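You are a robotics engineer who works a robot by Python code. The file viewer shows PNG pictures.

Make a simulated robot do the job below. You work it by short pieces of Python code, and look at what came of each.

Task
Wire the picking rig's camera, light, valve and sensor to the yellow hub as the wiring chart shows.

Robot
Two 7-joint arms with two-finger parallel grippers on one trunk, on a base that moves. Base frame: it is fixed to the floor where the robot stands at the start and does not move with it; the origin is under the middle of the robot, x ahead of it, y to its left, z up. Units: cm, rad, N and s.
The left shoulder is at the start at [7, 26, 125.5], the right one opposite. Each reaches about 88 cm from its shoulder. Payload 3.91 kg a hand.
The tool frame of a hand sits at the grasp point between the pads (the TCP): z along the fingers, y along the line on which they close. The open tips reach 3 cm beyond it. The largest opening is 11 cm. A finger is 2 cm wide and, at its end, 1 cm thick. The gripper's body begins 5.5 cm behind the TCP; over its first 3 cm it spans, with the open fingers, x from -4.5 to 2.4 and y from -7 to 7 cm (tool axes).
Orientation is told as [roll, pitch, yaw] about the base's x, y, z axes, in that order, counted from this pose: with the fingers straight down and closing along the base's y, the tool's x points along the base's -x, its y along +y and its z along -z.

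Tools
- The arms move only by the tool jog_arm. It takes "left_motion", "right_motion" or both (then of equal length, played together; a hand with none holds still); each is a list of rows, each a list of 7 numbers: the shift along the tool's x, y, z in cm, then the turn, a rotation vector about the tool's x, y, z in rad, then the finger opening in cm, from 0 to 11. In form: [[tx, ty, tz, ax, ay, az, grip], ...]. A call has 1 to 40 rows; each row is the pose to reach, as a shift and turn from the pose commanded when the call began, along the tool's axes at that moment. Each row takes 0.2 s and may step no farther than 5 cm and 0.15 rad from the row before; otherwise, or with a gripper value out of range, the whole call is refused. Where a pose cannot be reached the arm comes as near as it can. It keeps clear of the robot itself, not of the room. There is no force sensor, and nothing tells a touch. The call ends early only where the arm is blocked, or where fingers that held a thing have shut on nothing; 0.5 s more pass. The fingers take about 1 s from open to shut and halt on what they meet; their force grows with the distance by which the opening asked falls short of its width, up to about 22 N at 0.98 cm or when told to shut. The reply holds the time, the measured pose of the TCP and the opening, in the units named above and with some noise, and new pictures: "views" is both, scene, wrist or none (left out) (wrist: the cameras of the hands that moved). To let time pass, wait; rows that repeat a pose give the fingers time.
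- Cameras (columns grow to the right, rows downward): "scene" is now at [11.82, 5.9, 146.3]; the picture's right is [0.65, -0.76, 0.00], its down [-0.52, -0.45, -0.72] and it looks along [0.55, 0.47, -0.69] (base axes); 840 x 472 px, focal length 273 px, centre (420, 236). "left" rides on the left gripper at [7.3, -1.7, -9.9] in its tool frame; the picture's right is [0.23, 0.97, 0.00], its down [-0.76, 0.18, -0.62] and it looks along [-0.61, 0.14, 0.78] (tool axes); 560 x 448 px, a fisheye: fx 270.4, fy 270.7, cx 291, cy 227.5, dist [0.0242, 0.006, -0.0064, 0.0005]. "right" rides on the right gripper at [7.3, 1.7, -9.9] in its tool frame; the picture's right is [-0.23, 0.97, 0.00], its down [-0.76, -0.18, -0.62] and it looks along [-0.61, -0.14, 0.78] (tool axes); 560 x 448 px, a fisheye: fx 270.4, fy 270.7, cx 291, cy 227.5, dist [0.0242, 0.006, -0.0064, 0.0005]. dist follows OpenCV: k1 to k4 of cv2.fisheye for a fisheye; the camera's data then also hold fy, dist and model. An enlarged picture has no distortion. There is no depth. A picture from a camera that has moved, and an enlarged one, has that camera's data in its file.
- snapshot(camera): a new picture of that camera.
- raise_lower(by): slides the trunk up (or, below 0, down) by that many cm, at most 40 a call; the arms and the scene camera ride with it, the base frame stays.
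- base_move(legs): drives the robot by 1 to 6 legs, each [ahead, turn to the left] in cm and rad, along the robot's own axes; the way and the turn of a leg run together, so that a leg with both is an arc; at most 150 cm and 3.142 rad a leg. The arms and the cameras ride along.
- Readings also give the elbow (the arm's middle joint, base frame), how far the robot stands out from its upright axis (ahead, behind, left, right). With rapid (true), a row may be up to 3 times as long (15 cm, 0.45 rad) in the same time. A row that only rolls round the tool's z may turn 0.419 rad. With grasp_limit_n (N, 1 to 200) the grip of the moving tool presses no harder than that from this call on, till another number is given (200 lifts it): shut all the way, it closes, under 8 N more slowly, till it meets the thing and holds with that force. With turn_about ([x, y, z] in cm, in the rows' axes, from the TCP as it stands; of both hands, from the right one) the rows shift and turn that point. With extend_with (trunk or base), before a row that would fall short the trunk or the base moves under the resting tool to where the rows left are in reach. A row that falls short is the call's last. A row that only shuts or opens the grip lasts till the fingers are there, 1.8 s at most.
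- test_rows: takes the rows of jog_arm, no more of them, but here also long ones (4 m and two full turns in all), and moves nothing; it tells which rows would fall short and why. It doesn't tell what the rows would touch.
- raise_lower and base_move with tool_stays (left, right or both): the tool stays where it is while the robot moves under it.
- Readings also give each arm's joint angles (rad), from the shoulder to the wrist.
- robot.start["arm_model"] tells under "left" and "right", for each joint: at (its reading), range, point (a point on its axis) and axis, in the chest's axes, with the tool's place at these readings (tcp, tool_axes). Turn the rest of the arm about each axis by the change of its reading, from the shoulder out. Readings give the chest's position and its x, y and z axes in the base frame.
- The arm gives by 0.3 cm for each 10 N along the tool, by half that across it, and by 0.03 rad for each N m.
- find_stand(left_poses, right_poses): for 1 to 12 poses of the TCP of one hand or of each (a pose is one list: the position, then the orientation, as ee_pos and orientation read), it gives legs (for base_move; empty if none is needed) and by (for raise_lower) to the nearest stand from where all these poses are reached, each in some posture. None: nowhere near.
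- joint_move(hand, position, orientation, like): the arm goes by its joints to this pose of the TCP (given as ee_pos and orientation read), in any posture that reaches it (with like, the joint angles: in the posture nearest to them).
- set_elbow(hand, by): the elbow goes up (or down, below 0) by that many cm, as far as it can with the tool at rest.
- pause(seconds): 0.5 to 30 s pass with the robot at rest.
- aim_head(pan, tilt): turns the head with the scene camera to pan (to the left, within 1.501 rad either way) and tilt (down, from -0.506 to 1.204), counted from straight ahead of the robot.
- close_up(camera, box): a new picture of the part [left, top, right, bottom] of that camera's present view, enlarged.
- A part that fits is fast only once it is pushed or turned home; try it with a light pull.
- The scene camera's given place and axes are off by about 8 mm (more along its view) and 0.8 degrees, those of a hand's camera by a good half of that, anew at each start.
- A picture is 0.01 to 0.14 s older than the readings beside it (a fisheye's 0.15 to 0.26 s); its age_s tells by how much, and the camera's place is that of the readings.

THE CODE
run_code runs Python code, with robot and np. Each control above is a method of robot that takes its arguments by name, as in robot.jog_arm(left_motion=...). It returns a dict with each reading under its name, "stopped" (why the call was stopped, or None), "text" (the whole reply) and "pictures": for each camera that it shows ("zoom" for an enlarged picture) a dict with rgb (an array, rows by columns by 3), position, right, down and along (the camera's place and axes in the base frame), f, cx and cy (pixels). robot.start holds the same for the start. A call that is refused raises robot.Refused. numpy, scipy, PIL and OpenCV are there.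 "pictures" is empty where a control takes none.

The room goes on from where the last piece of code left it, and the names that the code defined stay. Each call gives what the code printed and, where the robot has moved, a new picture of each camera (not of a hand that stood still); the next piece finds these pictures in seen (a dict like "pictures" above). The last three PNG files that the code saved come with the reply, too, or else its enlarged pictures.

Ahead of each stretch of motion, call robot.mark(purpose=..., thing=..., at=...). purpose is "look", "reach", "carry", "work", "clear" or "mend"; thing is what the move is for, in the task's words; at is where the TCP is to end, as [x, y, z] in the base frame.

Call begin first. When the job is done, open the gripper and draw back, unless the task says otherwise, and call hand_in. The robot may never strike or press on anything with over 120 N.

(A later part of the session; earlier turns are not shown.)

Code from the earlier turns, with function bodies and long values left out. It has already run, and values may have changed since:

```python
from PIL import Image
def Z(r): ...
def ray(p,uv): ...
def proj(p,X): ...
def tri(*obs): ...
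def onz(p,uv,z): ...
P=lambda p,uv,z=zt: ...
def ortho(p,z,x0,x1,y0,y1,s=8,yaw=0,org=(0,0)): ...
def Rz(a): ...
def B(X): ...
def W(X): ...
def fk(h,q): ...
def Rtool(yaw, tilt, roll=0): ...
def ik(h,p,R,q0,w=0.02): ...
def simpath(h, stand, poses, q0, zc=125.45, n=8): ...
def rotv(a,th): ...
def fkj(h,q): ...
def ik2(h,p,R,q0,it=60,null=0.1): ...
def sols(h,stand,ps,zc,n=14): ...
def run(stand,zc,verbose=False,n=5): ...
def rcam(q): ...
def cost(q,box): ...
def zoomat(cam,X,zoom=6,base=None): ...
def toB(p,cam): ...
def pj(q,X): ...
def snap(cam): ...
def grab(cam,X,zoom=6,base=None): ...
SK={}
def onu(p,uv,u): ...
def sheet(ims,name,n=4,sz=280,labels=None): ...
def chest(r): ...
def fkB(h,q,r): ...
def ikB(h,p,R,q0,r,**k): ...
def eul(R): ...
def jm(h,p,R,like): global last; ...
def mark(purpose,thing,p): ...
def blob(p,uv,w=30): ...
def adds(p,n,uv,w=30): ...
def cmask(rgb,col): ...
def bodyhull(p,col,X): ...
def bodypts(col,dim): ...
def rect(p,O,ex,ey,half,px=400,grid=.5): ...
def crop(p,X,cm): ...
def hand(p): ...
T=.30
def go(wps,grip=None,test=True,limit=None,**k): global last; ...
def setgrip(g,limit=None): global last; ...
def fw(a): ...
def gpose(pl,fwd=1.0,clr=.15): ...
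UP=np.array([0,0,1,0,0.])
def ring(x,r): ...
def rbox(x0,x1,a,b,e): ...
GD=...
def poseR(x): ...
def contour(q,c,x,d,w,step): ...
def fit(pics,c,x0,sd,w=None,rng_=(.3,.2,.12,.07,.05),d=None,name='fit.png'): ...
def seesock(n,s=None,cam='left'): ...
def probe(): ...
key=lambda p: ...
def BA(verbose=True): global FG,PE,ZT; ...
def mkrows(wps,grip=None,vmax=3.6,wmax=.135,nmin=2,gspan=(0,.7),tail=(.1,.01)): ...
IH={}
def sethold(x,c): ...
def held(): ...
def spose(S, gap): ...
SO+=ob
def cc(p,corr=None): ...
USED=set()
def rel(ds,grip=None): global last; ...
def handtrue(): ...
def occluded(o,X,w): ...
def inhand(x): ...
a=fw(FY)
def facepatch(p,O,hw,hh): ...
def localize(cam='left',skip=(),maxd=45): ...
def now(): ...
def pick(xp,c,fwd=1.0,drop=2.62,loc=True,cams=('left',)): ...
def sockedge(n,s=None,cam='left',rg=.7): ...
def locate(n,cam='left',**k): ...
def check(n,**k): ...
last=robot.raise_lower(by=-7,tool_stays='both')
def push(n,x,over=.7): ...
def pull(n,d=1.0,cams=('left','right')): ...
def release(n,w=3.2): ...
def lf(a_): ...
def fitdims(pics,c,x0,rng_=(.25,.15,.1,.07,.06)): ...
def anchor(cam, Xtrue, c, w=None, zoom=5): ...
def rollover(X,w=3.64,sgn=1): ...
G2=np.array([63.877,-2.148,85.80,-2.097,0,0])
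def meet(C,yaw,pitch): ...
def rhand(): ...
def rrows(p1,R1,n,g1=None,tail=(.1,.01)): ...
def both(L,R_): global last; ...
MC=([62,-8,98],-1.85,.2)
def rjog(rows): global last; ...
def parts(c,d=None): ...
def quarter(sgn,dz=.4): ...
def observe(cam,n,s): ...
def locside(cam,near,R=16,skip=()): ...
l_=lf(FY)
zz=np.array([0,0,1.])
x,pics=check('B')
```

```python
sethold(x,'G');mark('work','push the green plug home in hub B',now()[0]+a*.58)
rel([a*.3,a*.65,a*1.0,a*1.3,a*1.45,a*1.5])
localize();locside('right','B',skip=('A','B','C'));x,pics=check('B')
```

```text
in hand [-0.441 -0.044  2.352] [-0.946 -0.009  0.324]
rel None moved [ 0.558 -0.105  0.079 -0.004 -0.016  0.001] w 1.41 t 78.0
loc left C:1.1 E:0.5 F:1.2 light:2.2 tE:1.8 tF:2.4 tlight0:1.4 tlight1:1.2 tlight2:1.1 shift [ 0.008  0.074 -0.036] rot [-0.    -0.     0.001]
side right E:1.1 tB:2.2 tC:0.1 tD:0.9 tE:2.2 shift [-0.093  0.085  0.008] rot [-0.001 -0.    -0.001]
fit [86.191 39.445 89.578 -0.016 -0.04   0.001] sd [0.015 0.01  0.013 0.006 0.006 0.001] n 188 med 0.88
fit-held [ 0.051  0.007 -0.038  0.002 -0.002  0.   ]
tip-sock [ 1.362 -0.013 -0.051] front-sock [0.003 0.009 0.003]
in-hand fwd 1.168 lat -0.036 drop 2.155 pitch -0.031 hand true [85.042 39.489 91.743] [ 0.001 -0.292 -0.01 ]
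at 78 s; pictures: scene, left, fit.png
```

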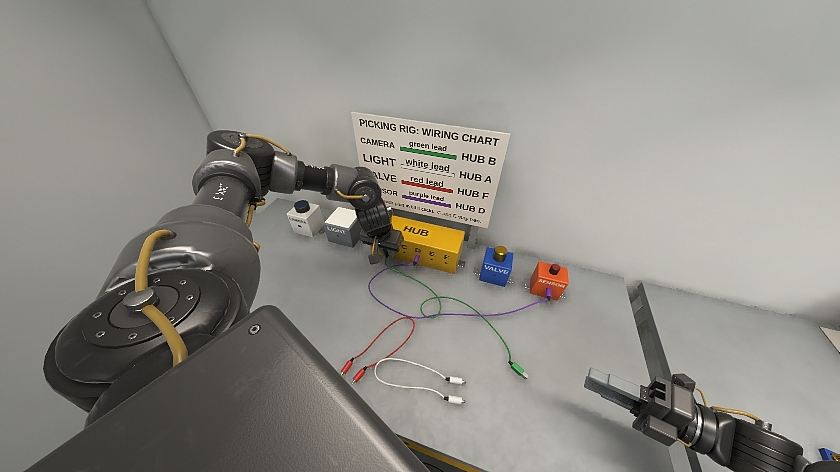

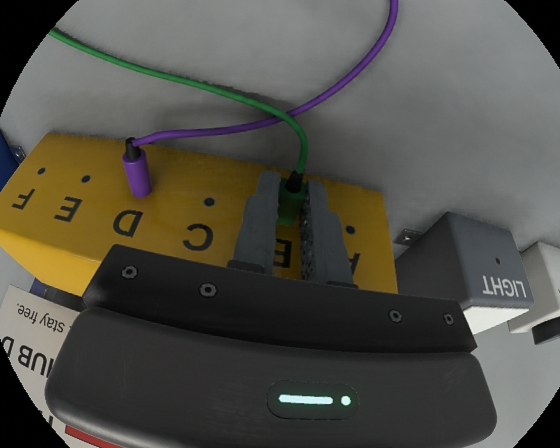

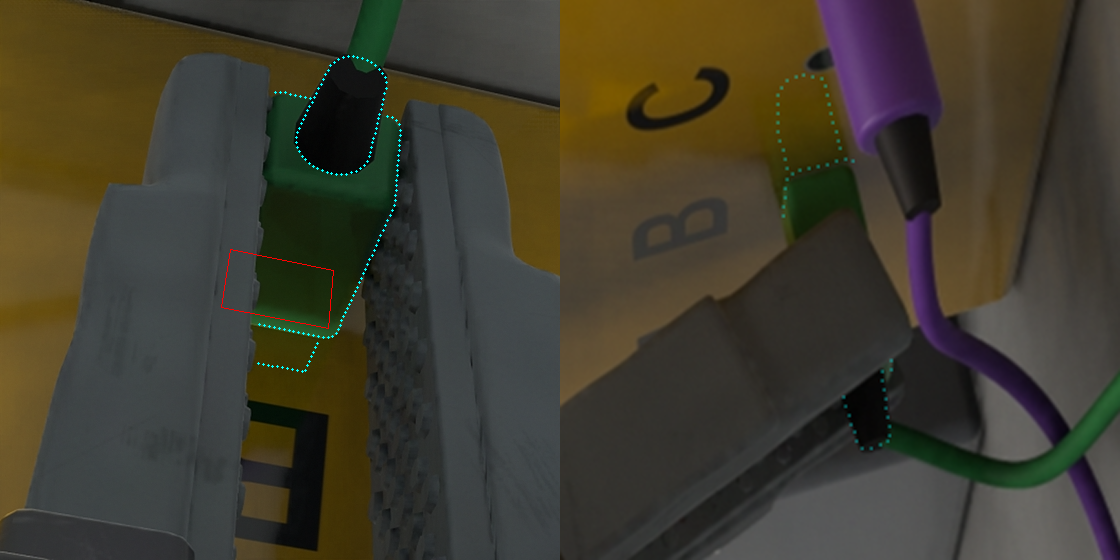

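```python
def pull(n,d=1.0,skip=(),side='right'):
    mark('work',f'light pull on the plug in {n}',now()[0]-a*.1)
    rel([-a*d*.35,-a*d*.7,-a*d*.92,-a*d]);localize();locside(side,n,skip=skip)
    return check(n,cams=('left',side))
sethold(x,'G');x,pics=pull('B',1.25,('A','B','C'))
xg=fit([grab('right',G2[:3]),grab('scene',G2[:3])],'g',G2,np.array([1,1,.05,.3,.01,1e-2]),None,rng_=(.6,.5,.3,.2,.12),name='f0.png')
Image.fromarray(grab('scene',[70,20,85],3.2)['rgb']).save('a.png')
```

```text
in hand [-0.479 -0.036  2.403] [-0.946 -0.007  0.325]
rel None moved [-0.134 -0.215 -0.179  0.005  0.021 -0.   ] w 1.41 t 78.9
loc left C:1.2 E:0.6 F:0.9 light:1.6 tE:1.6 tF:1.9 tlight0:1.5 tlight1:1.4 tlight2:1.0 shift [0.094 0.177 0.103] rot [ 0.001 -0.001  0.   ]
side right E:1.4 tB:2.2 tC:0.2 tD:1.2 tE:2.3 shift [-0.079  0.07   0.038] rot [-0.001 -0.001 -0.   ]
fit [86.179 39.424 89.555 -0.005 -0.024  0.002] sd [0.015 0.01  0.012 0.006 0.006 0.001] n 194 med 0.79
fit-held [-0.02  -0.001  0.021  0.006 -0.006  0.   ]
tip-sock [ 1.352 -0.002 -0.032] front-sock [-0.008  0.005  0.001]
in-hand fwd 1.148 lat -0.037 drop 2.133 pitch -0.037 hand true [85.005 39.462 91.674] [ 0.002 -0.313 -0.005]
fit [63.885 -2.119 85.753 -2.095 -0.004 -0.004] sd [0.006 0.012 0.008 0.004 0.004 0.009] n 309 med 0.51
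at 79 s; pictures: scene, right, fit.png, f0.png, a.png
```

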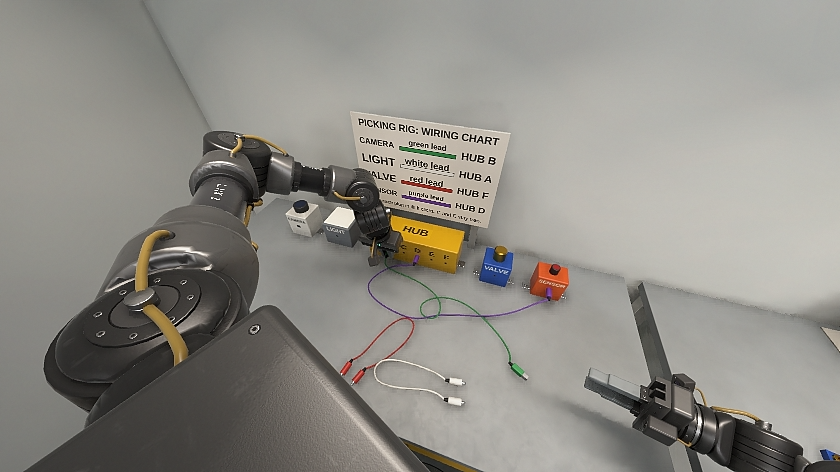

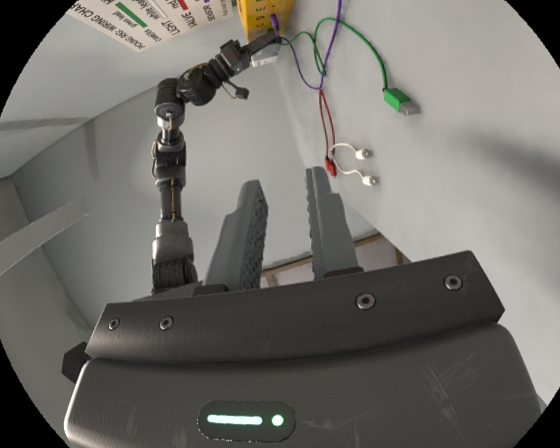

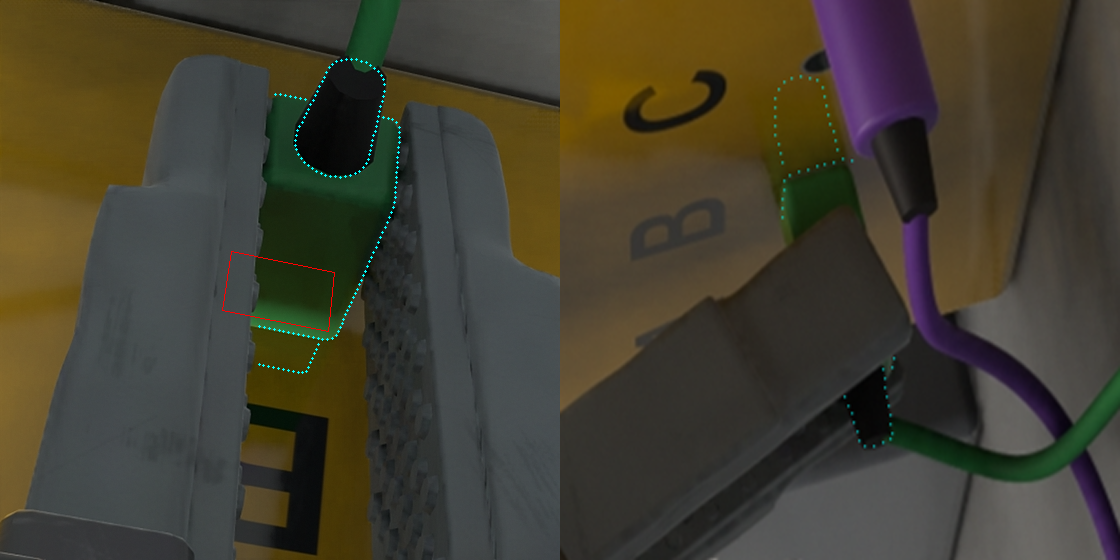

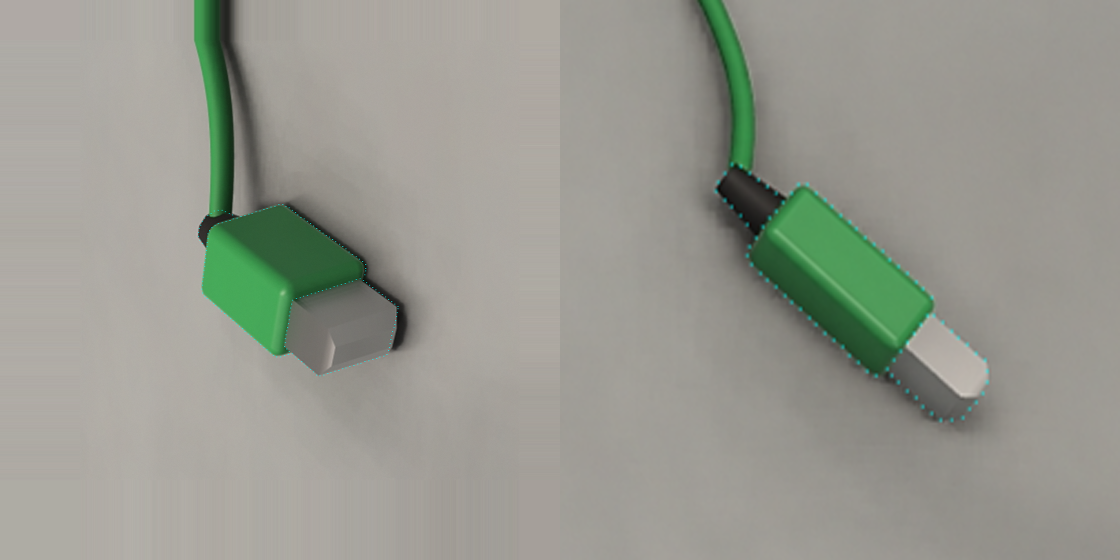

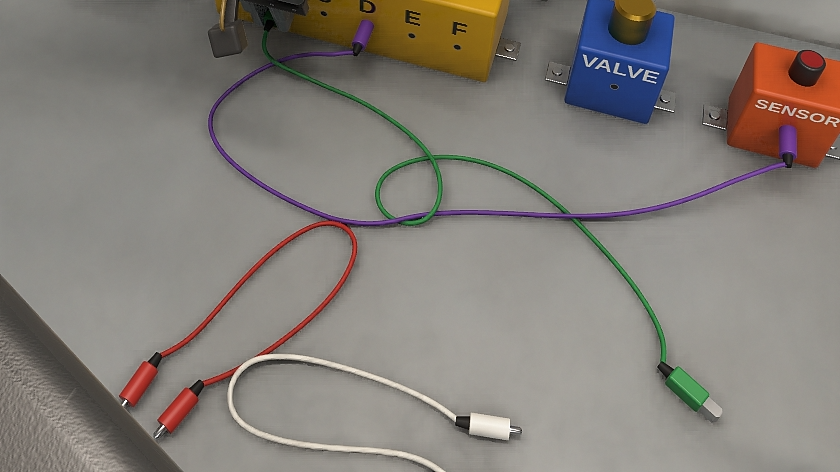

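```python
x0=release('hub B',3.4)
G=np.r_[G2[:3]-fw(G2[3])*1.05+[0,0,2.6],G2[3],T]
mark('reach','green lead, second plug',G[:3])
go([x0+[-.8,0,3,0,0,0],np.r_[76,24,97,-.8,T],np.r_[66.5,4,94,-1.85,T],G+2.3*UP])
anchor('left',G2,'g',3.4)
y=fit([grab('left',G2[:3],5)],'g',G2,np.array([1,1,.3,.3,.003,.003]),3.4);inhand(y)
```

```text
grip 3.4 None [84.61  39.425 91.55  -0.005  0.307  0.001]
21 rows; stop: None at [64.583 -1.383 90.683 -2.094  0.3    0.001] err [ 0.179 -0.143 -0.017  0.003  0.     0.001] w 3.4 q [ 1.39  0.28 -1.86  1.72 -0.97 -0.13  1.24] el [ 73.  27. 124.] t 84.2
fit [64.05  -2.135 85.541 -2.097 -0.    -0.   ] sd [0.019 0.047 0.057 0.004 0.003 0.003] n 166 med 0.66
left shift [-0.208 -0.101  0.155] depth diff -0.14009666070553453
fit [63.849 -2.229 85.712 -2.097 -0.    -0.   ] sd [0.019 0.048 0.058 0.004 0.003 0.003] n 166 med 0.61
in-hand fwd 0.908 lat -0.090 drop 5.126 pitch -0.000 hand true [64.375 -1.484 90.838] [ 0.001 -0.3   -2.094]
at 84 s; pictures: scene, left, fit.png
```

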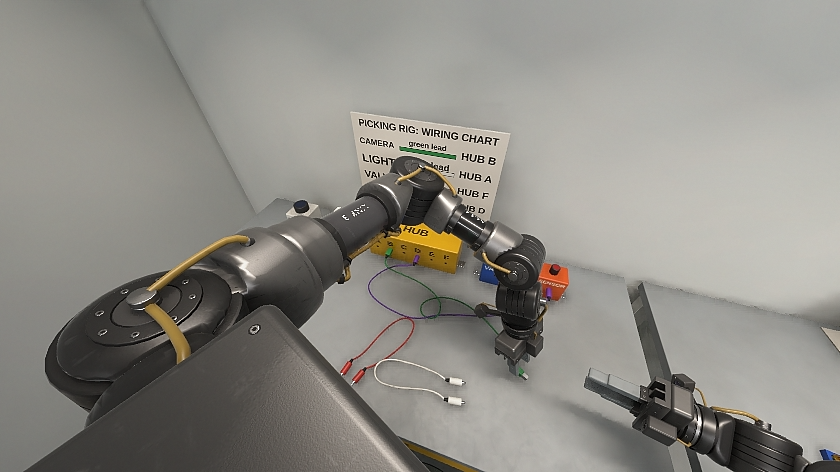

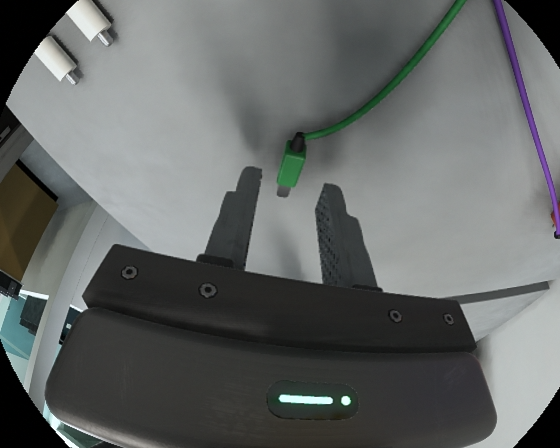

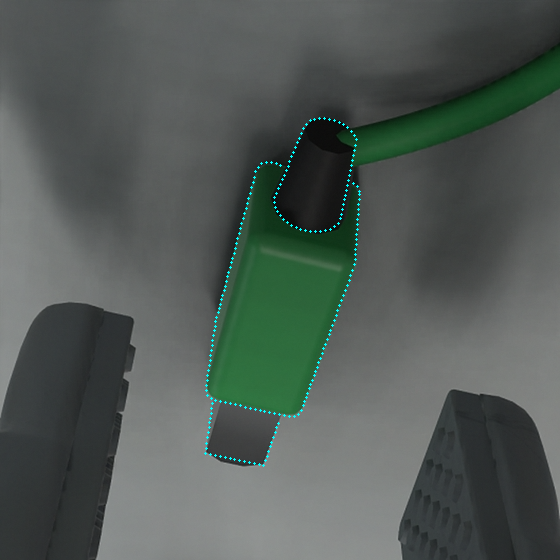

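```python
x=pick(G2.copy(),'g',fwd=1.05,drop=2.62,loc=False)
assert 1.1<last['left_gripper_width']<1.35
pl,Rl,pr,Rr=meet(*MC);x0=now()[2]
L,_=mkrows([x0+[-.2,-.5,4,.02,0,0],np.r_[pl,MC[1],T+MC[2]]],vmax=2.6)
mark('carry','green lead, second plug up to the right hand for a quarter roll',pl)
both(L,[[0,0,0,0,0,0,2.9]]*len(L))
xh=held();x=fit([grab('left',xh[:3],5)],'g',xh,np.array([.1,.1,.1,.03,.05,.01]),last['left_gripper_width'],name='f1.png');inhand(x)
xr=fit([grab('right',xh[:3],4)],'g',x,np.array([.3,.3,.3,.02,.02,.02]),last['left_gripper_width'],rng_=(.6,.4,.3,.2,.12,.07),name='f2.png')
```

```text
5 rows; stop: None at [64.442 -1.211 88.395 -2.101  0.299 -0.   ] err [ 0.037  0.029 -0.025 -0.004 -0.001 -0.   ] w 3.4 q [ 1.35  0.28 -1.9   1.68 -0.92 -0.14  1.19] el [ 73.  27. 123.] t 85.4
grip 1.17 None [64.454 -1.206 88.375 -2.101  0.3   -0.   ]
fit [63.937 -2.017 85.827 -2.103 -0.007 -0.   ] sd [0.026 0.07  0.064 0.005 0.011 0.001] n 104 med 0.66
in-hand fwd 0.962 lat -0.035 drop 2.548 pitch -0.006 hand true [64.454 -1.206 88.375] [-0.    -0.3   -2.101]
in hand [-0.166 -0.035  2.718] [-0.953 -0.002  0.302]
10 rows None [ 62.494  -6.453 100.184  -1.848   0.506   0.002] [ 59.946 -14.775  99.365] 1.17 2.91 [ 1.46  0.32 -1.7   1.9  -0.94 -0.2   1.61] [ 0.65  0.65 -0.84  1.62 -0.95  0.52 -1.02] [ 28. -42. 108.] 88.6
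fit [62.068 -7.861 97.877 -1.847  0.194  0.004] sd [0.012 0.072 0.041 0.006 0.01  0.009] n 107 med 0.64
in-hand fwd 0.968 lat -0.030 drop 2.559 pitch -0.011 hand true [ 62.494  -6.453 100.184] [ 0.002 -0.506 -1.848]
fit [62.004 -7.744 98.016 -1.85   0.206  0.005] sd [0.032 0.148 0.016 0.016 0.007 0.015] n 101 med 0.27
at 89 s; pictures: scene, right, left, fit.png, f1.png, f2.png
```

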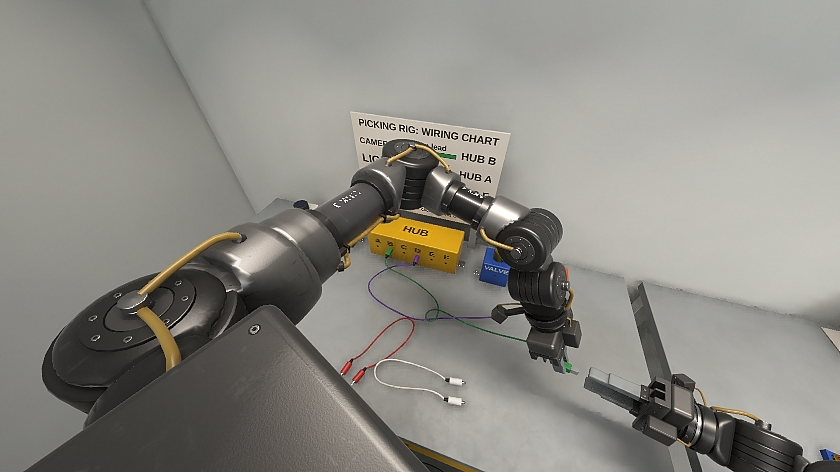

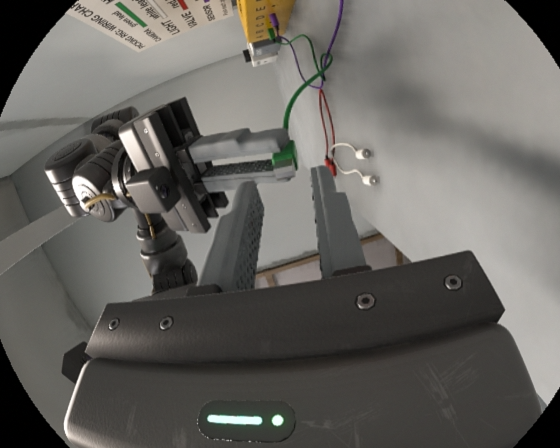

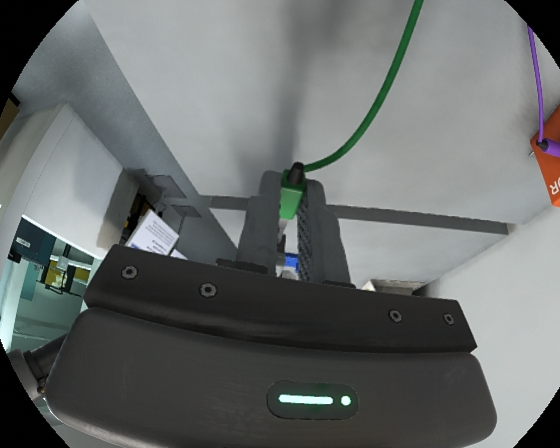

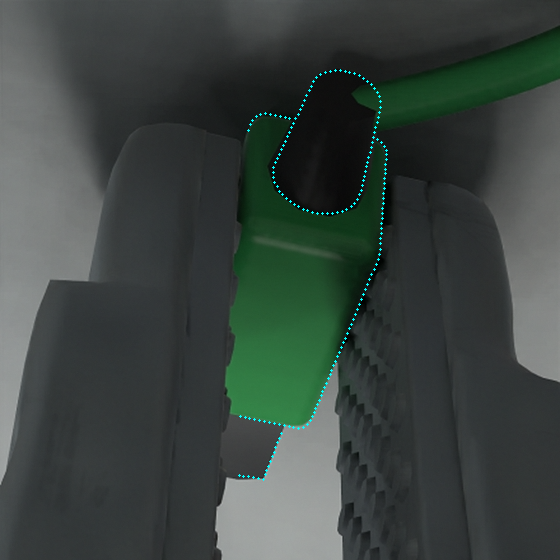

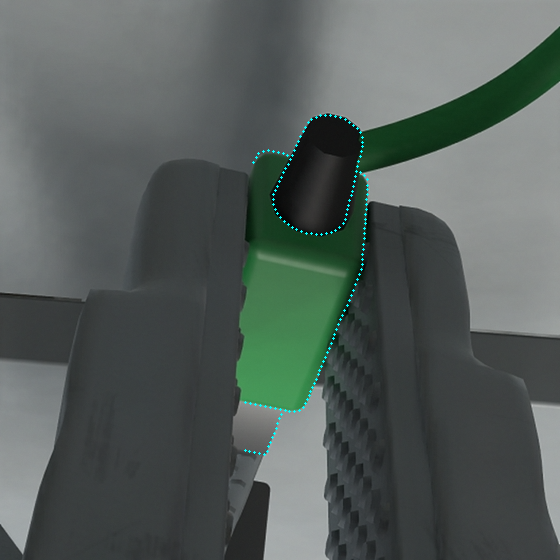

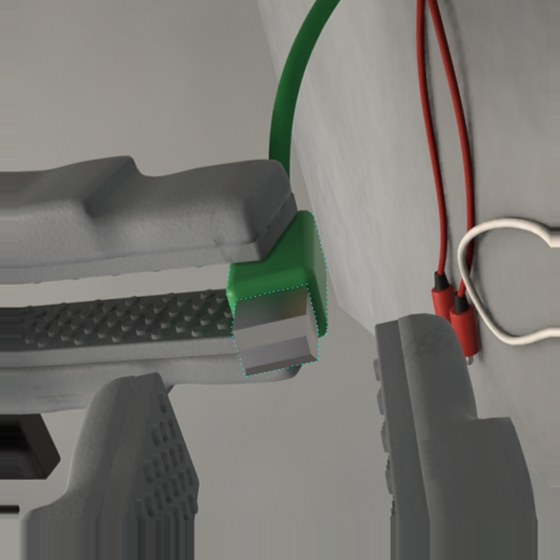

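```python
_,_,pr,Rr=meet(xr[:3],xr[3],(xr[4]+x[4])/2);Rr=Rr@Rz(np.pi/2)
mark('reach','nose of the green plug (right hand)',pr)
rows=rrows(pr+Rr[:,2]*.08,Rr,5,tail=(.1,));rjog(rows+[rows[-1][:6]+[0]]);print(pr)
sheet([grab('right',xr[:3],4)['rgb'],crop(grab('scene',xr[:3]),xr[:3],6)],'a.png',2,560)
assert 1.0<last['right_gripper_width']<1.28
quarter(-1,.25)
y=fit([grab('left',x[:3],5)],'G',np.r_[x[:5],0],np.array([.3,.3,.3,.05,.05,.05]),3.2,rng_=(.5,.3,.2,.12,.07,.05));inhand(y)
Image.fromarray(grab('scene',[72,20,85],5)['rgb']).save('b.png')
```

```text
right None [ 60.697 -11.973  98.916] 1.42 [ 0.65  0.6  -0.85  1.63 -0.93  0.46 -1.  ] 90.9
[ 60.723 -12.22   98.96 ]
Traceback (most recent call last):
  File "code67", line 6, in <module>
    assert 1.0<last['right_gripper_width']<1.28
           ^^^^^^^^^^^^^^^^^^^^^^^^^^^^^^^^^^^^
AssertionError
at 91 s; pictures: scene, right, a.png
```

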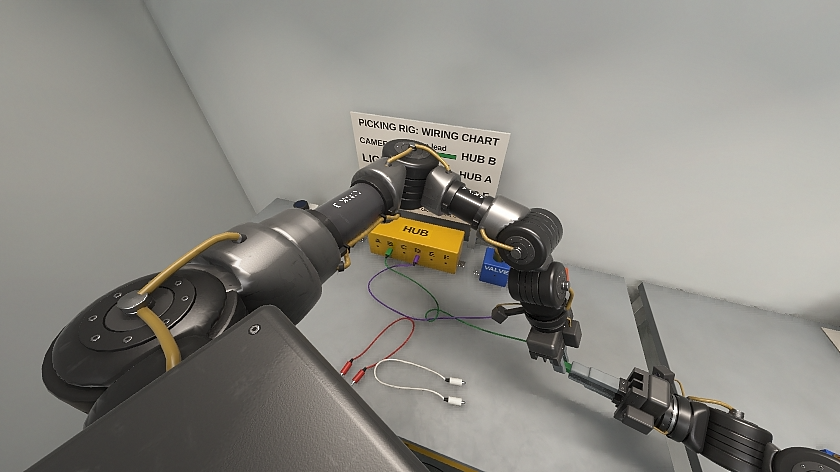

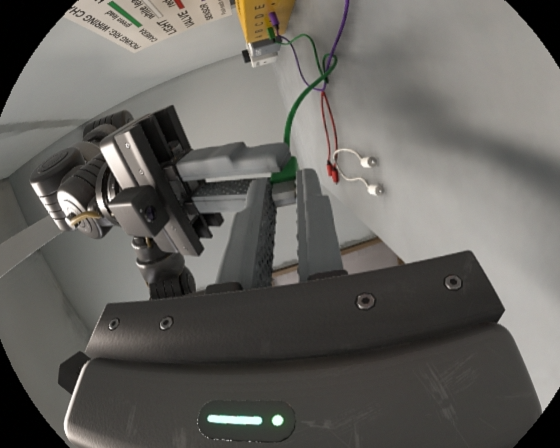

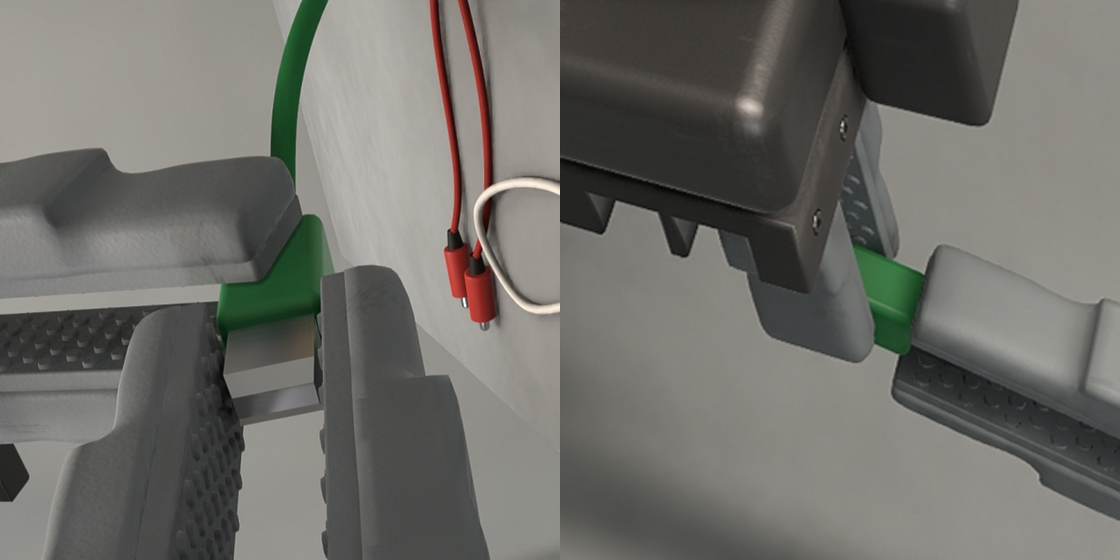

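```python
mark('mend','nose of the green plug (right hand)',rhand()[0]-Rr[:,2]*.4)
rjog([[0,0,0,0,0,0,2.2],[0,0,-.3,0,0,0,2.2],[0,0,-.52,0,0,0,2.2],[0,0,-.55,0,0,0,2.2],[0,0,-.55,0,0,0,0]])
sheet([grab('right',xr[:3],4)['rgb'],crop(grab('scene',xr[:3]),xr[:3],6)],'a.png',2,560)
assert 1.0<last['right_gripper_width']<1.28
quarter(-1,.25)
y=fit([grab('left',x[:3],5)],'G',np.r_[x[:5],0],np.array([.3,.3,.3,.05,.05,.05]),3.2,rng_=(.5,.3,.2,.12,.07,.05));inhand(y)
Image.fromarray(grab('scene',[72,20,85],5)['rgb']).save('b.png')
```

```text
right None [ 60.671 -12.402  99.014] 1.08 [ 0.65  0.61 -0.85  1.63 -0.93  0.47 -1.  ] 92.7
8 rows None [62.579 -6.456 99.969 -1.847  0.504  0.001] [ 60.591 -12.521  99.076] 3.22 1.08 [ 1.45  0.31 -1.7   1.89 -0.94 -0.2   1.6 ] [ 0.76  0.68 -1.09  1.65 -0.71  0.53 -2.48] [ 30. -43. 110.] 95.3
fit [62.1   -7.752 98.063 -1.849  0.201 -0.006] sd [0.016 0.095 0.052 0.005 0.01  0.017] n 153 med 0.41
in-hand fwd 0.964 lat -0.109 drop 2.145 pitch -0.002 hand true [62.579 -6.456 99.969] [ 0.001 -0.504 -1.847]
at 95 s; pictures: scene, right, left, a.png, fit.png, b.png
```

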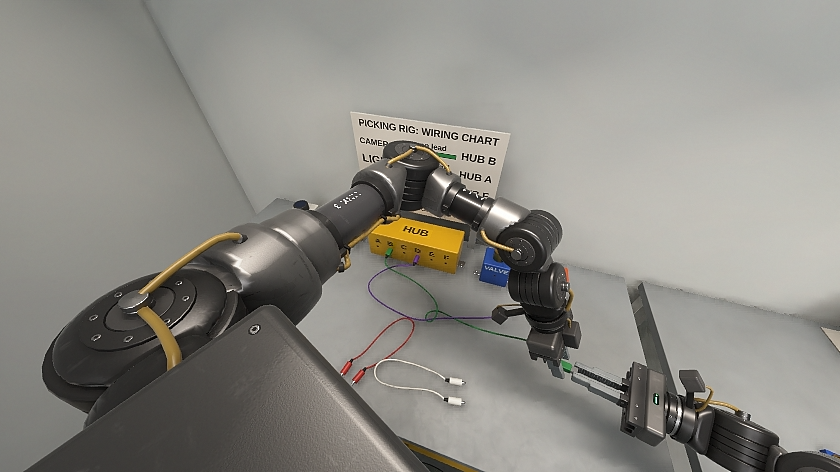

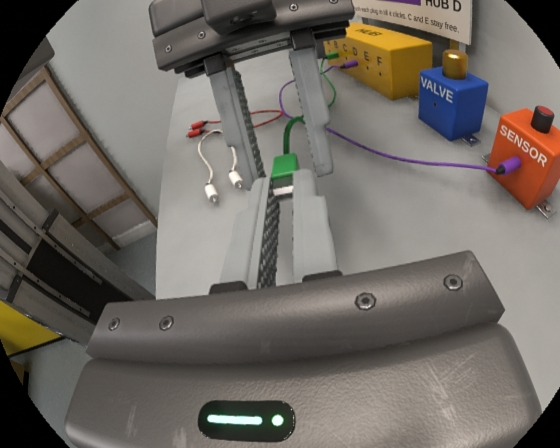

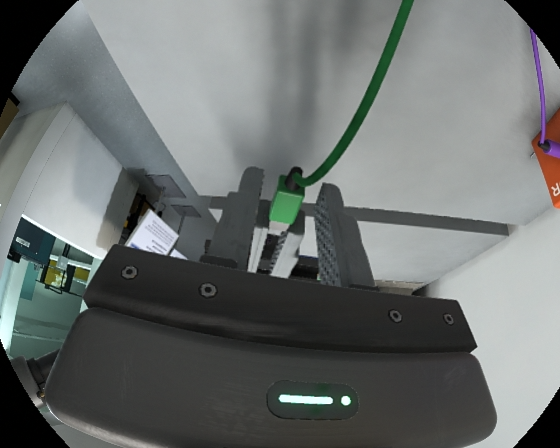

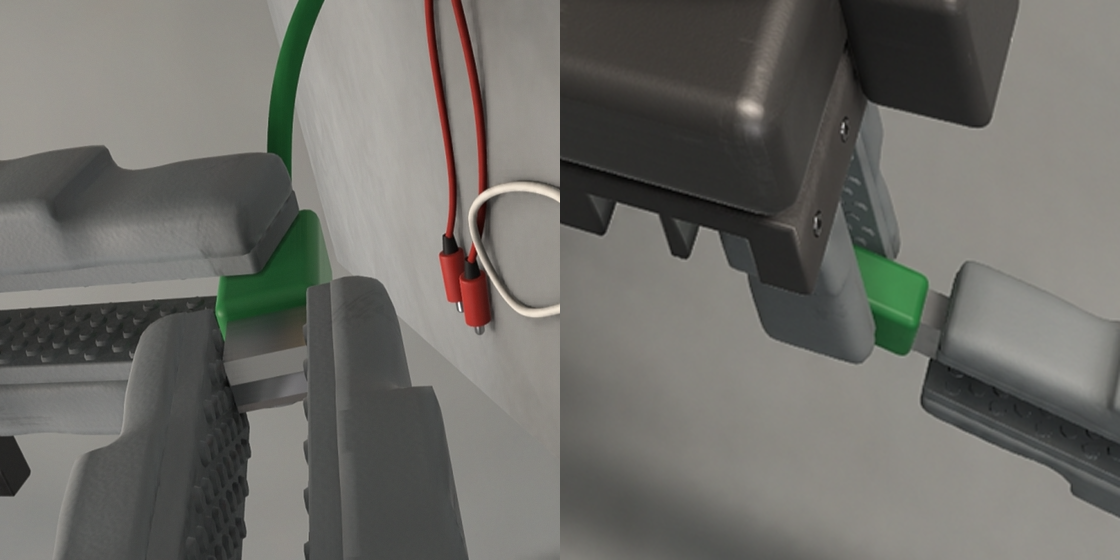

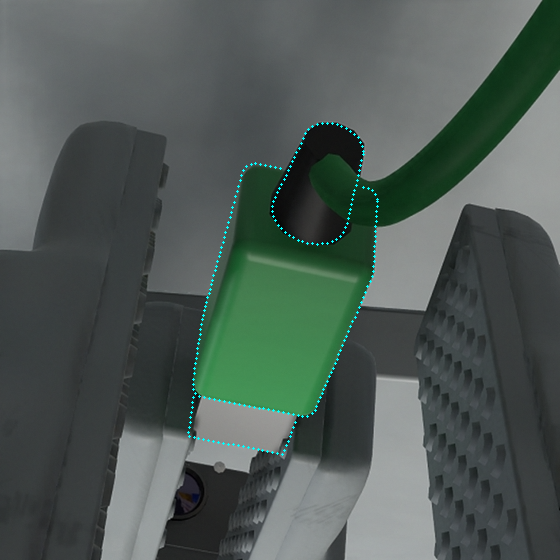

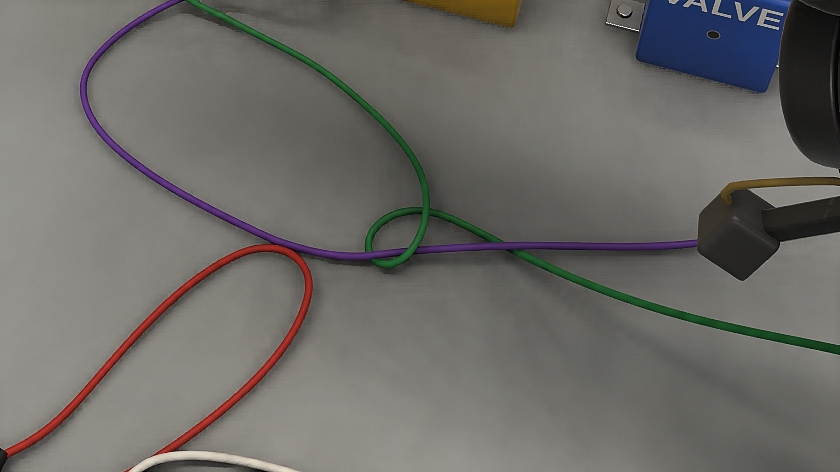

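```python
setgrip(0)
assert 1.25<last['left_gripper_width']<1.55
mark('clear','nose of the green plug (right hand)',rhand()[0]);rjog([[0,0,0,0,0,0,3],[0,0,-1.3,0,0,0,3.5],[0,0,-3,0,0,0,4]])
x=fit([grab('left',y[:3],5)],'G',y,np.array([.2,.2,.2,.05,.05,.02]),last['left_gripper_width'],name='f0.png');inhand(x);sethold(x,'G')
mark('carry','green lead, second plug to the camera',spose(SK['camera'],0)[:3])
go([[62,8,101,-1.55,.42],[63,32,101,-.9,T],[70,56,98,-.35,T]],vmax=3.2)
Image.fromarray(grab('scene',[72,30,86],3.5)['rgb']).save('b.png')
```

```text
grip 1.37 None [ 62.441  -6.594 100.112  -1.848   0.508  -0.   ]
right None [ 59.724 -15.346  99.817] 3.99 [ 0.77  0.74 -1.08  1.66 -0.72  0.58 -2.48] 97.8
fit [62.057 -7.753 98.21  -1.855  0.203 -0.006] sd [0.015 0.105 0.057 0.006 0.011 0.018] n 100 med 0.42
in-hand fwd 0.931 lat -0.035 drop 2.128 pitch -0.003 hand true [ 62.457  -6.466 100.102] [ 0.001 -0.506 -1.848]
in hand [-0.261 -0.035  2.308] [-0.954 -0.007  0.298]
Traceback (most recent call last):
  File "code69", line 7, in <module>
    go([[62,8,101,-1.55,.42],[63,32,101,-.9,T],[70,56,98,-.35,T]],vmax=3.2)
    ~~^^^^^^^^^^^^^^^^^^^^^^^^^^^^^^^^^^^^^^^^^^^^^^^^^^^^^^^^^^^^^^^^^^^^^
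  File "code24", line 31, in go
    if 'every row is in reach' not in tr['text']: raise RuntimeError(tr['text'])
                                                  ^^^^^^^^^^^^^^^^^^^^^^^^^^^^^^
RuntimeError: left hand would fall short: row 10, 11, 12, 13, 14, 15, 16, 17, 18, 19 (row 10: joint 3, 4 at its end (1 is at the shoulder); short by 3.2 cm and 0.087 rad; another posture of the arm reaches the last pose; with extend_with the robot looks for a place from which the rows are in reach)
at 98 s; pictures: scene, right, left, f0.png
```

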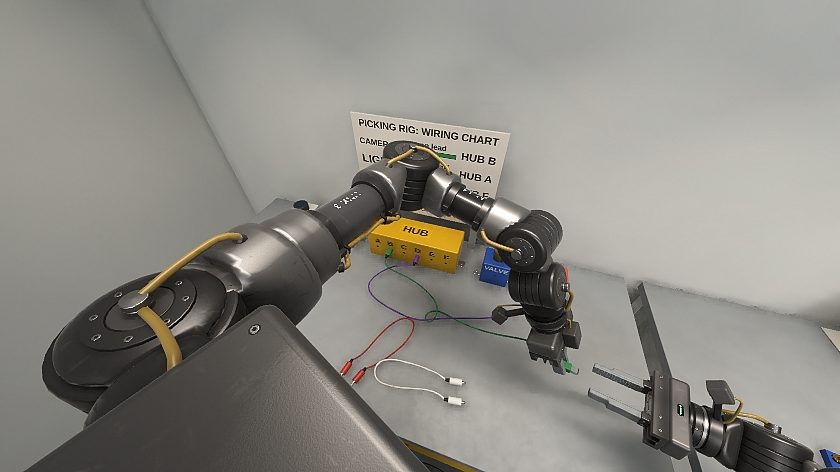

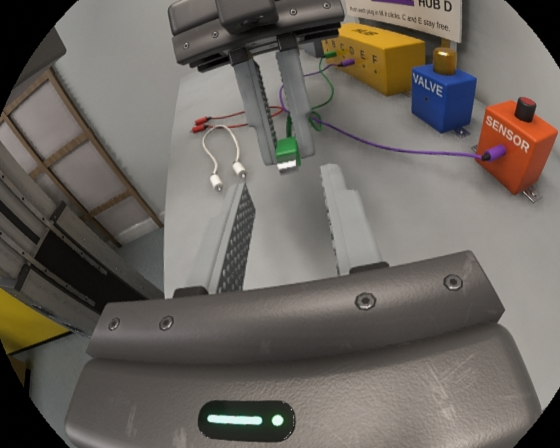

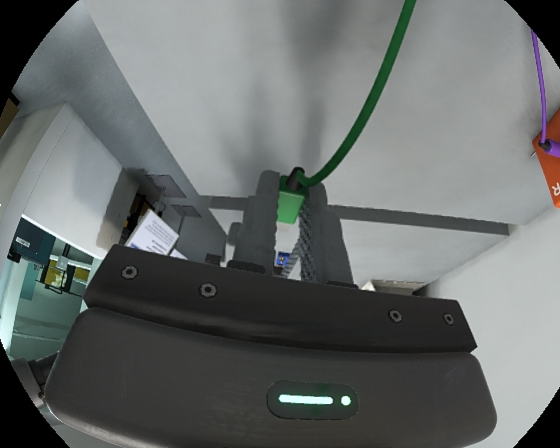

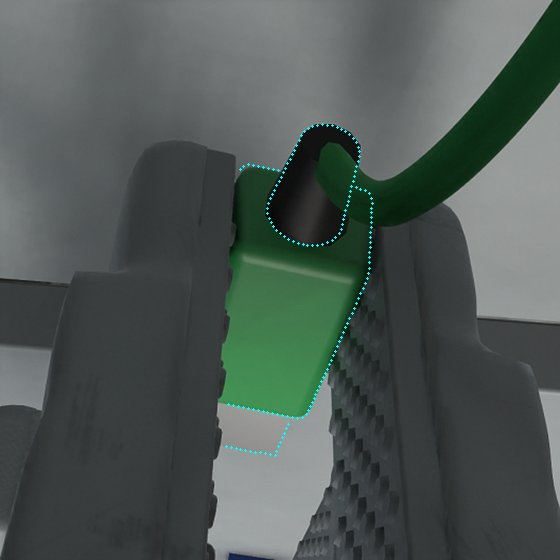

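```python
tg=spose(SK['camera'],1.9)
wp=[[65,6,99.5,-1.55,.42],[72,28,97.5,-.75,T],[77,54,96,-.2,T]]
rows,_=mkrows(wp+[tg+[-2.2,-1.5,.4,-.03,0,0],tg]);print(len(rows),robot.test_rows(left_motion=rows)['text'])
go(wp,vmax=3.3)
Image.fromarray(grab('scene',[72,30,86],3.5)['rgb']).save('b.png')
```

```text
28 every row is in reach
23 rows; stop: None at [77.091 53.864 96.312 -0.203  0.301  0.006] err [ 0.091 -0.136  0.312 -0.003  0.001  0.006] w 1.37 q [ 1.37  1.62 -1.77  1.91 -0.91 -0.25  1.97] el [ 52.  68. 131.] t 102.6
at 103 s; pictures: scene, left, b.png
```

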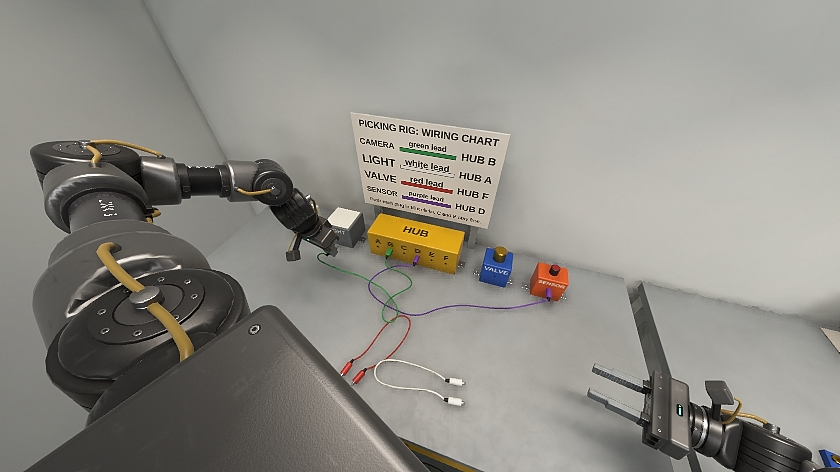

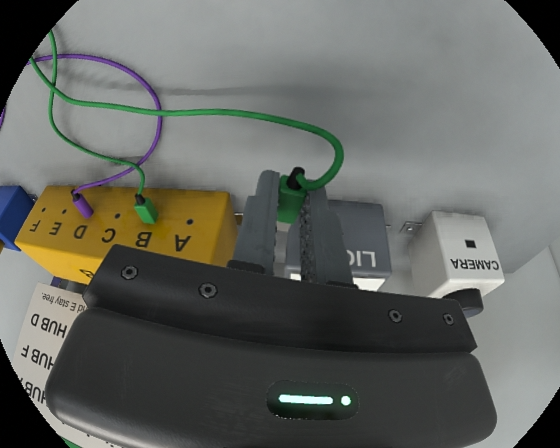

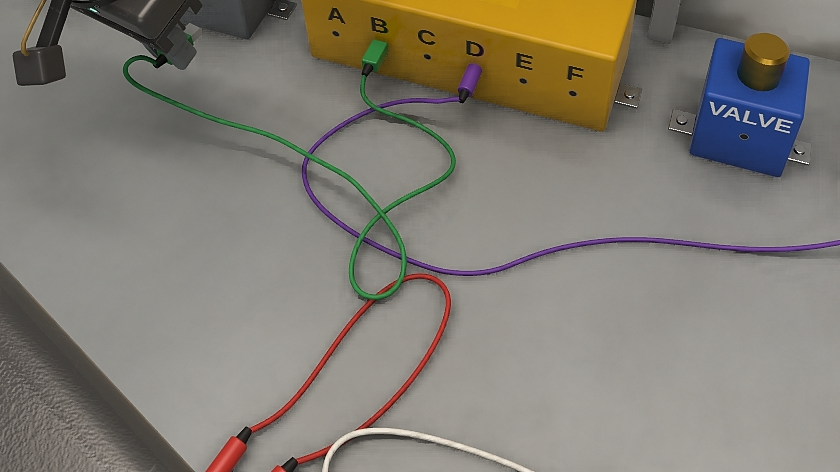

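```python
ob=localize();SO+=[o for o in ob if o[1] in SK]
go([tg+[-2.4,-1.8,.4,-.03,0,0],tg])
locate('camera');locside('scene','camera',skip=('camera',));locside('right','camera',R=20,skip=('camera',));x,pics=check('camera',cams=('left','right','scene'))
```

```text
loc left A:1.5 C:2.2 E:0.8 F:2.2 camera:0.7 tE:1.0 tF:0.6 tcamera0:1.2 tcamera1:0.8 tcamera2:0.7 shift [ 0.074  0.225 -0.163] rot [0.001 0.    0.   ]
10 rows; stop: None at [83.45  73.625 91.827 -0.002  0.306  0.011] err [-0.103 -0.049  0.117  0.001  0.003  0.002] w 1.37 q [ 1.31  1.5  -1.96  1.08 -0.66  0.23  1.71] el [ 56.  66. 129.] t 104.9
loc left light:2.5 tlight1:2.1 tlight2:1.4 shift [-0.03   0.223  0.078] rot [ 0. -0.  0.]
sock camera offset [-0.159 -0.034] score 10.1
locate res [0.2 1.9 0.9 0.9] shift [0.113 0.08  0.013] rot [ 0.001 -0.     0.   ]
side scene light:0.5 tlight0:0.2 tlight1:0.3 shift [-0.    -0.005 -0.001] rot [-0.  0. -0.]
side right light:3.8 tcamera0:0.9 tcamera1:0.9 tcamera2:0.1 tlight0:0.4 tlight1:0.7 tlight2:0.6 shift [-0.001 -0.08  -0.078] rot [ 0.003  0.    -0.001]
fit [84.36  73.666 89.837 -0.011 -0.004  0.002] sd [0.019 0.011 0.017 0.006 0.006 0.001] n 200 med 0.6
fit-held [-0.15  -0.034  0.114 -0.005 -0.007 -0.   ]
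tip-sock [-0.67   0.003  0.241] front-sock [-2.03   0.017  0.247]
in-hand fwd 0.782 lat -0.068 drop 2.013 pitch -0.010 hand true [83.565 73.711 91.845] [ 0.011 -0.306 -0.002]
at 105 s; pictures: scene, left, fit.png
```

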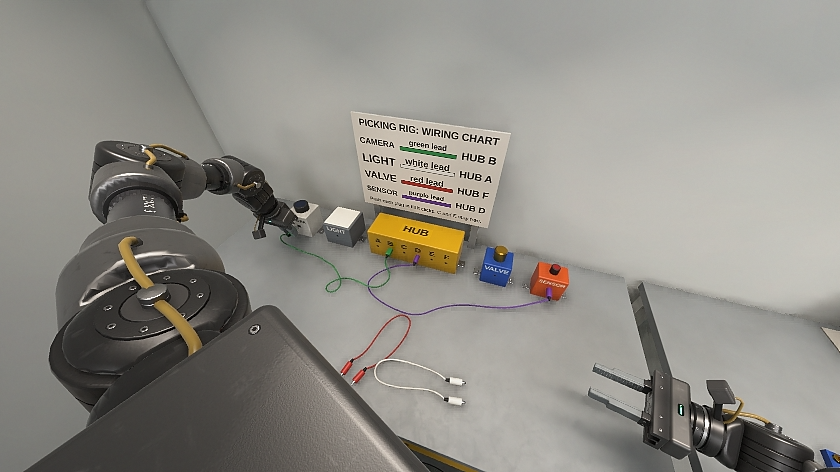

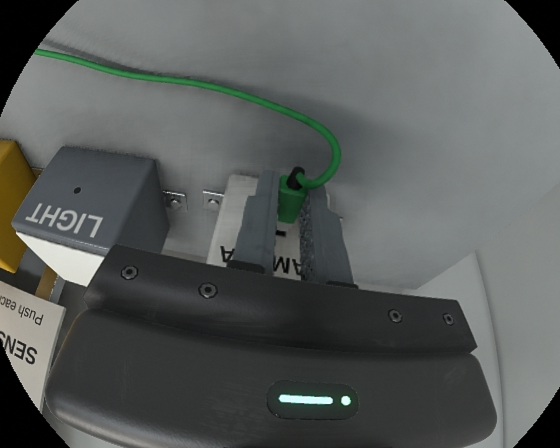

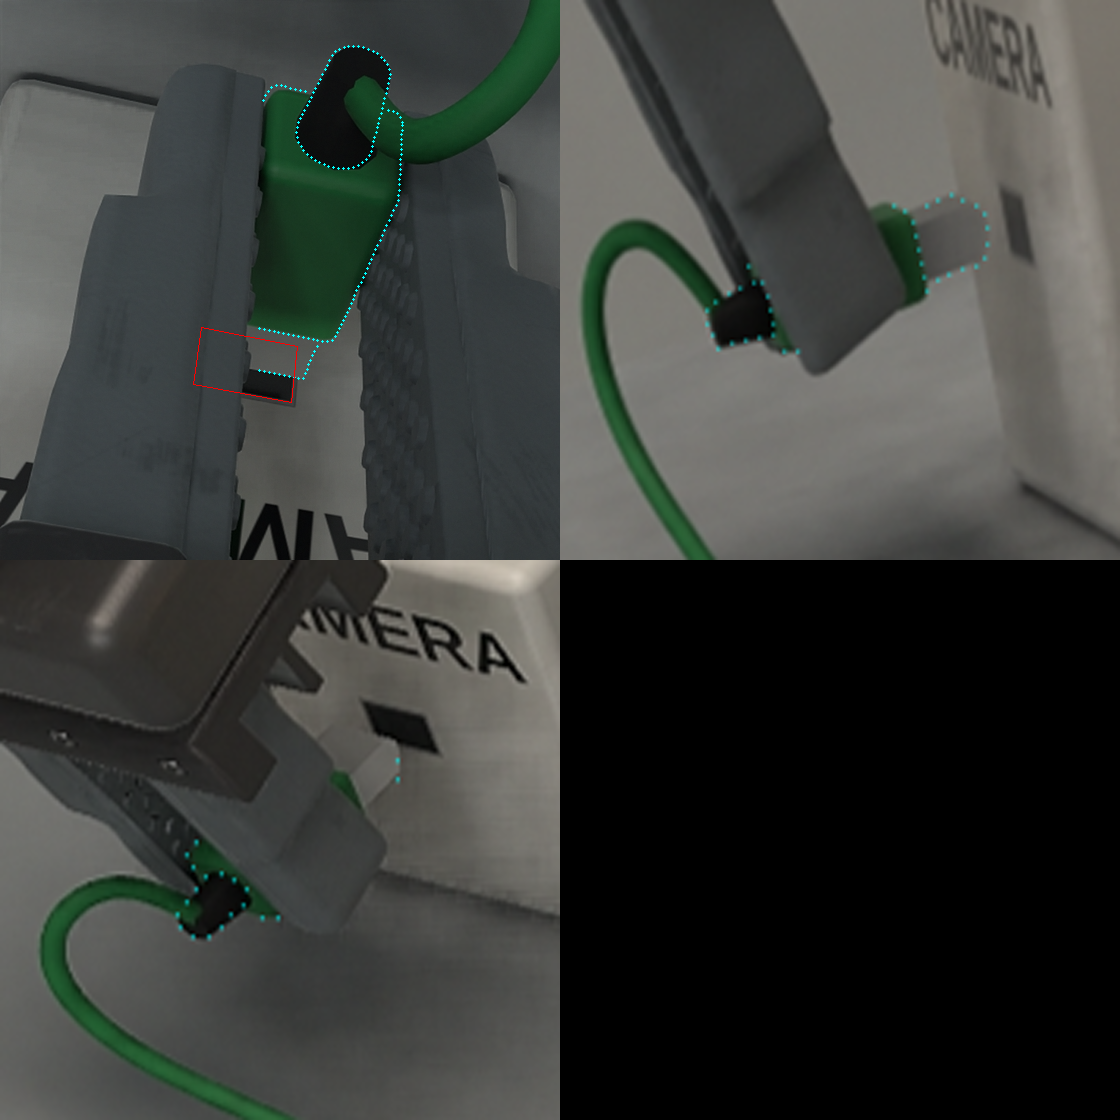

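```python
def mouth(n,x,gap=.15):
    d=GD[IH['c']];ax=poseR(x)[:,0];e=SK[n]-(x[:3]+ax*(d[0]/2+d[6]));lat=e-a*(e@a);D=e@a-gap
    return rel([a*D*.25+lat*.6,a*D*.7+lat,a*D*.97+lat,a*D+lat])
for c_ in('right','scene'):
    g,n_,uv,sc=observe(c_,'camera',None);print(c_,(uv-pj(cc(g),SK['camera'])[0])/sc)
sethold(x,'G');mouth('camera',x)
locate('camera');locside('right','camera',R=20,skip=('camera','light'));x,pics=check('camera')
```

```text
right [-0.041  0.012]
scene [-0.    -0.001]
in hand [-0.152 -0.068  2.154] [-0.952 -0.012  0.305]
rel None moved [ 0.491 -0.201 -0.27  -0.001 -0.001  0.   ] w 1.37 t 106.0
loc left light:2.9 tlight1:2.0 tlight2:1.6 shift [-0.075  0.291  0.057] rot [ 0. -0.  0.]
sock camera offset [-0.113  0.557] score 10.3
locate res [1.6 3.2 2.8 1.8] shift [-0.217  0.144 -0.366] rot [-0.02  -0.002  0.014]
side right tcamera0:1.2 tcamera1:0.4 tcamera2:0.2 tlight0:1.0 tlight1:0.4 tlight2:0.6 shift [-0.011 -0.023 -0.051] rot [ 0.003  0.001 -0.001]
fit [84.84  73.62  89.     0.003  0.013 -0.017] sd [0.036 0.012 0.031 0.005 0.007 0.001] n 118 med 0.71
fit-held [ 0.216  0.043 -0.184  0.001  0.016 -0.   ]
tip-sock [-0.19  -0.006 -0.549] front-sock [-1.55  -0.01  -0.566]
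in-hand fwd 0.997 lat -0.026 drop 2.198 pitch 0.006 hand true [83.827 73.651 91.191] [-0.009 -0.307  0.016]
at 106 s; pictures: scene, left, fit.png
```

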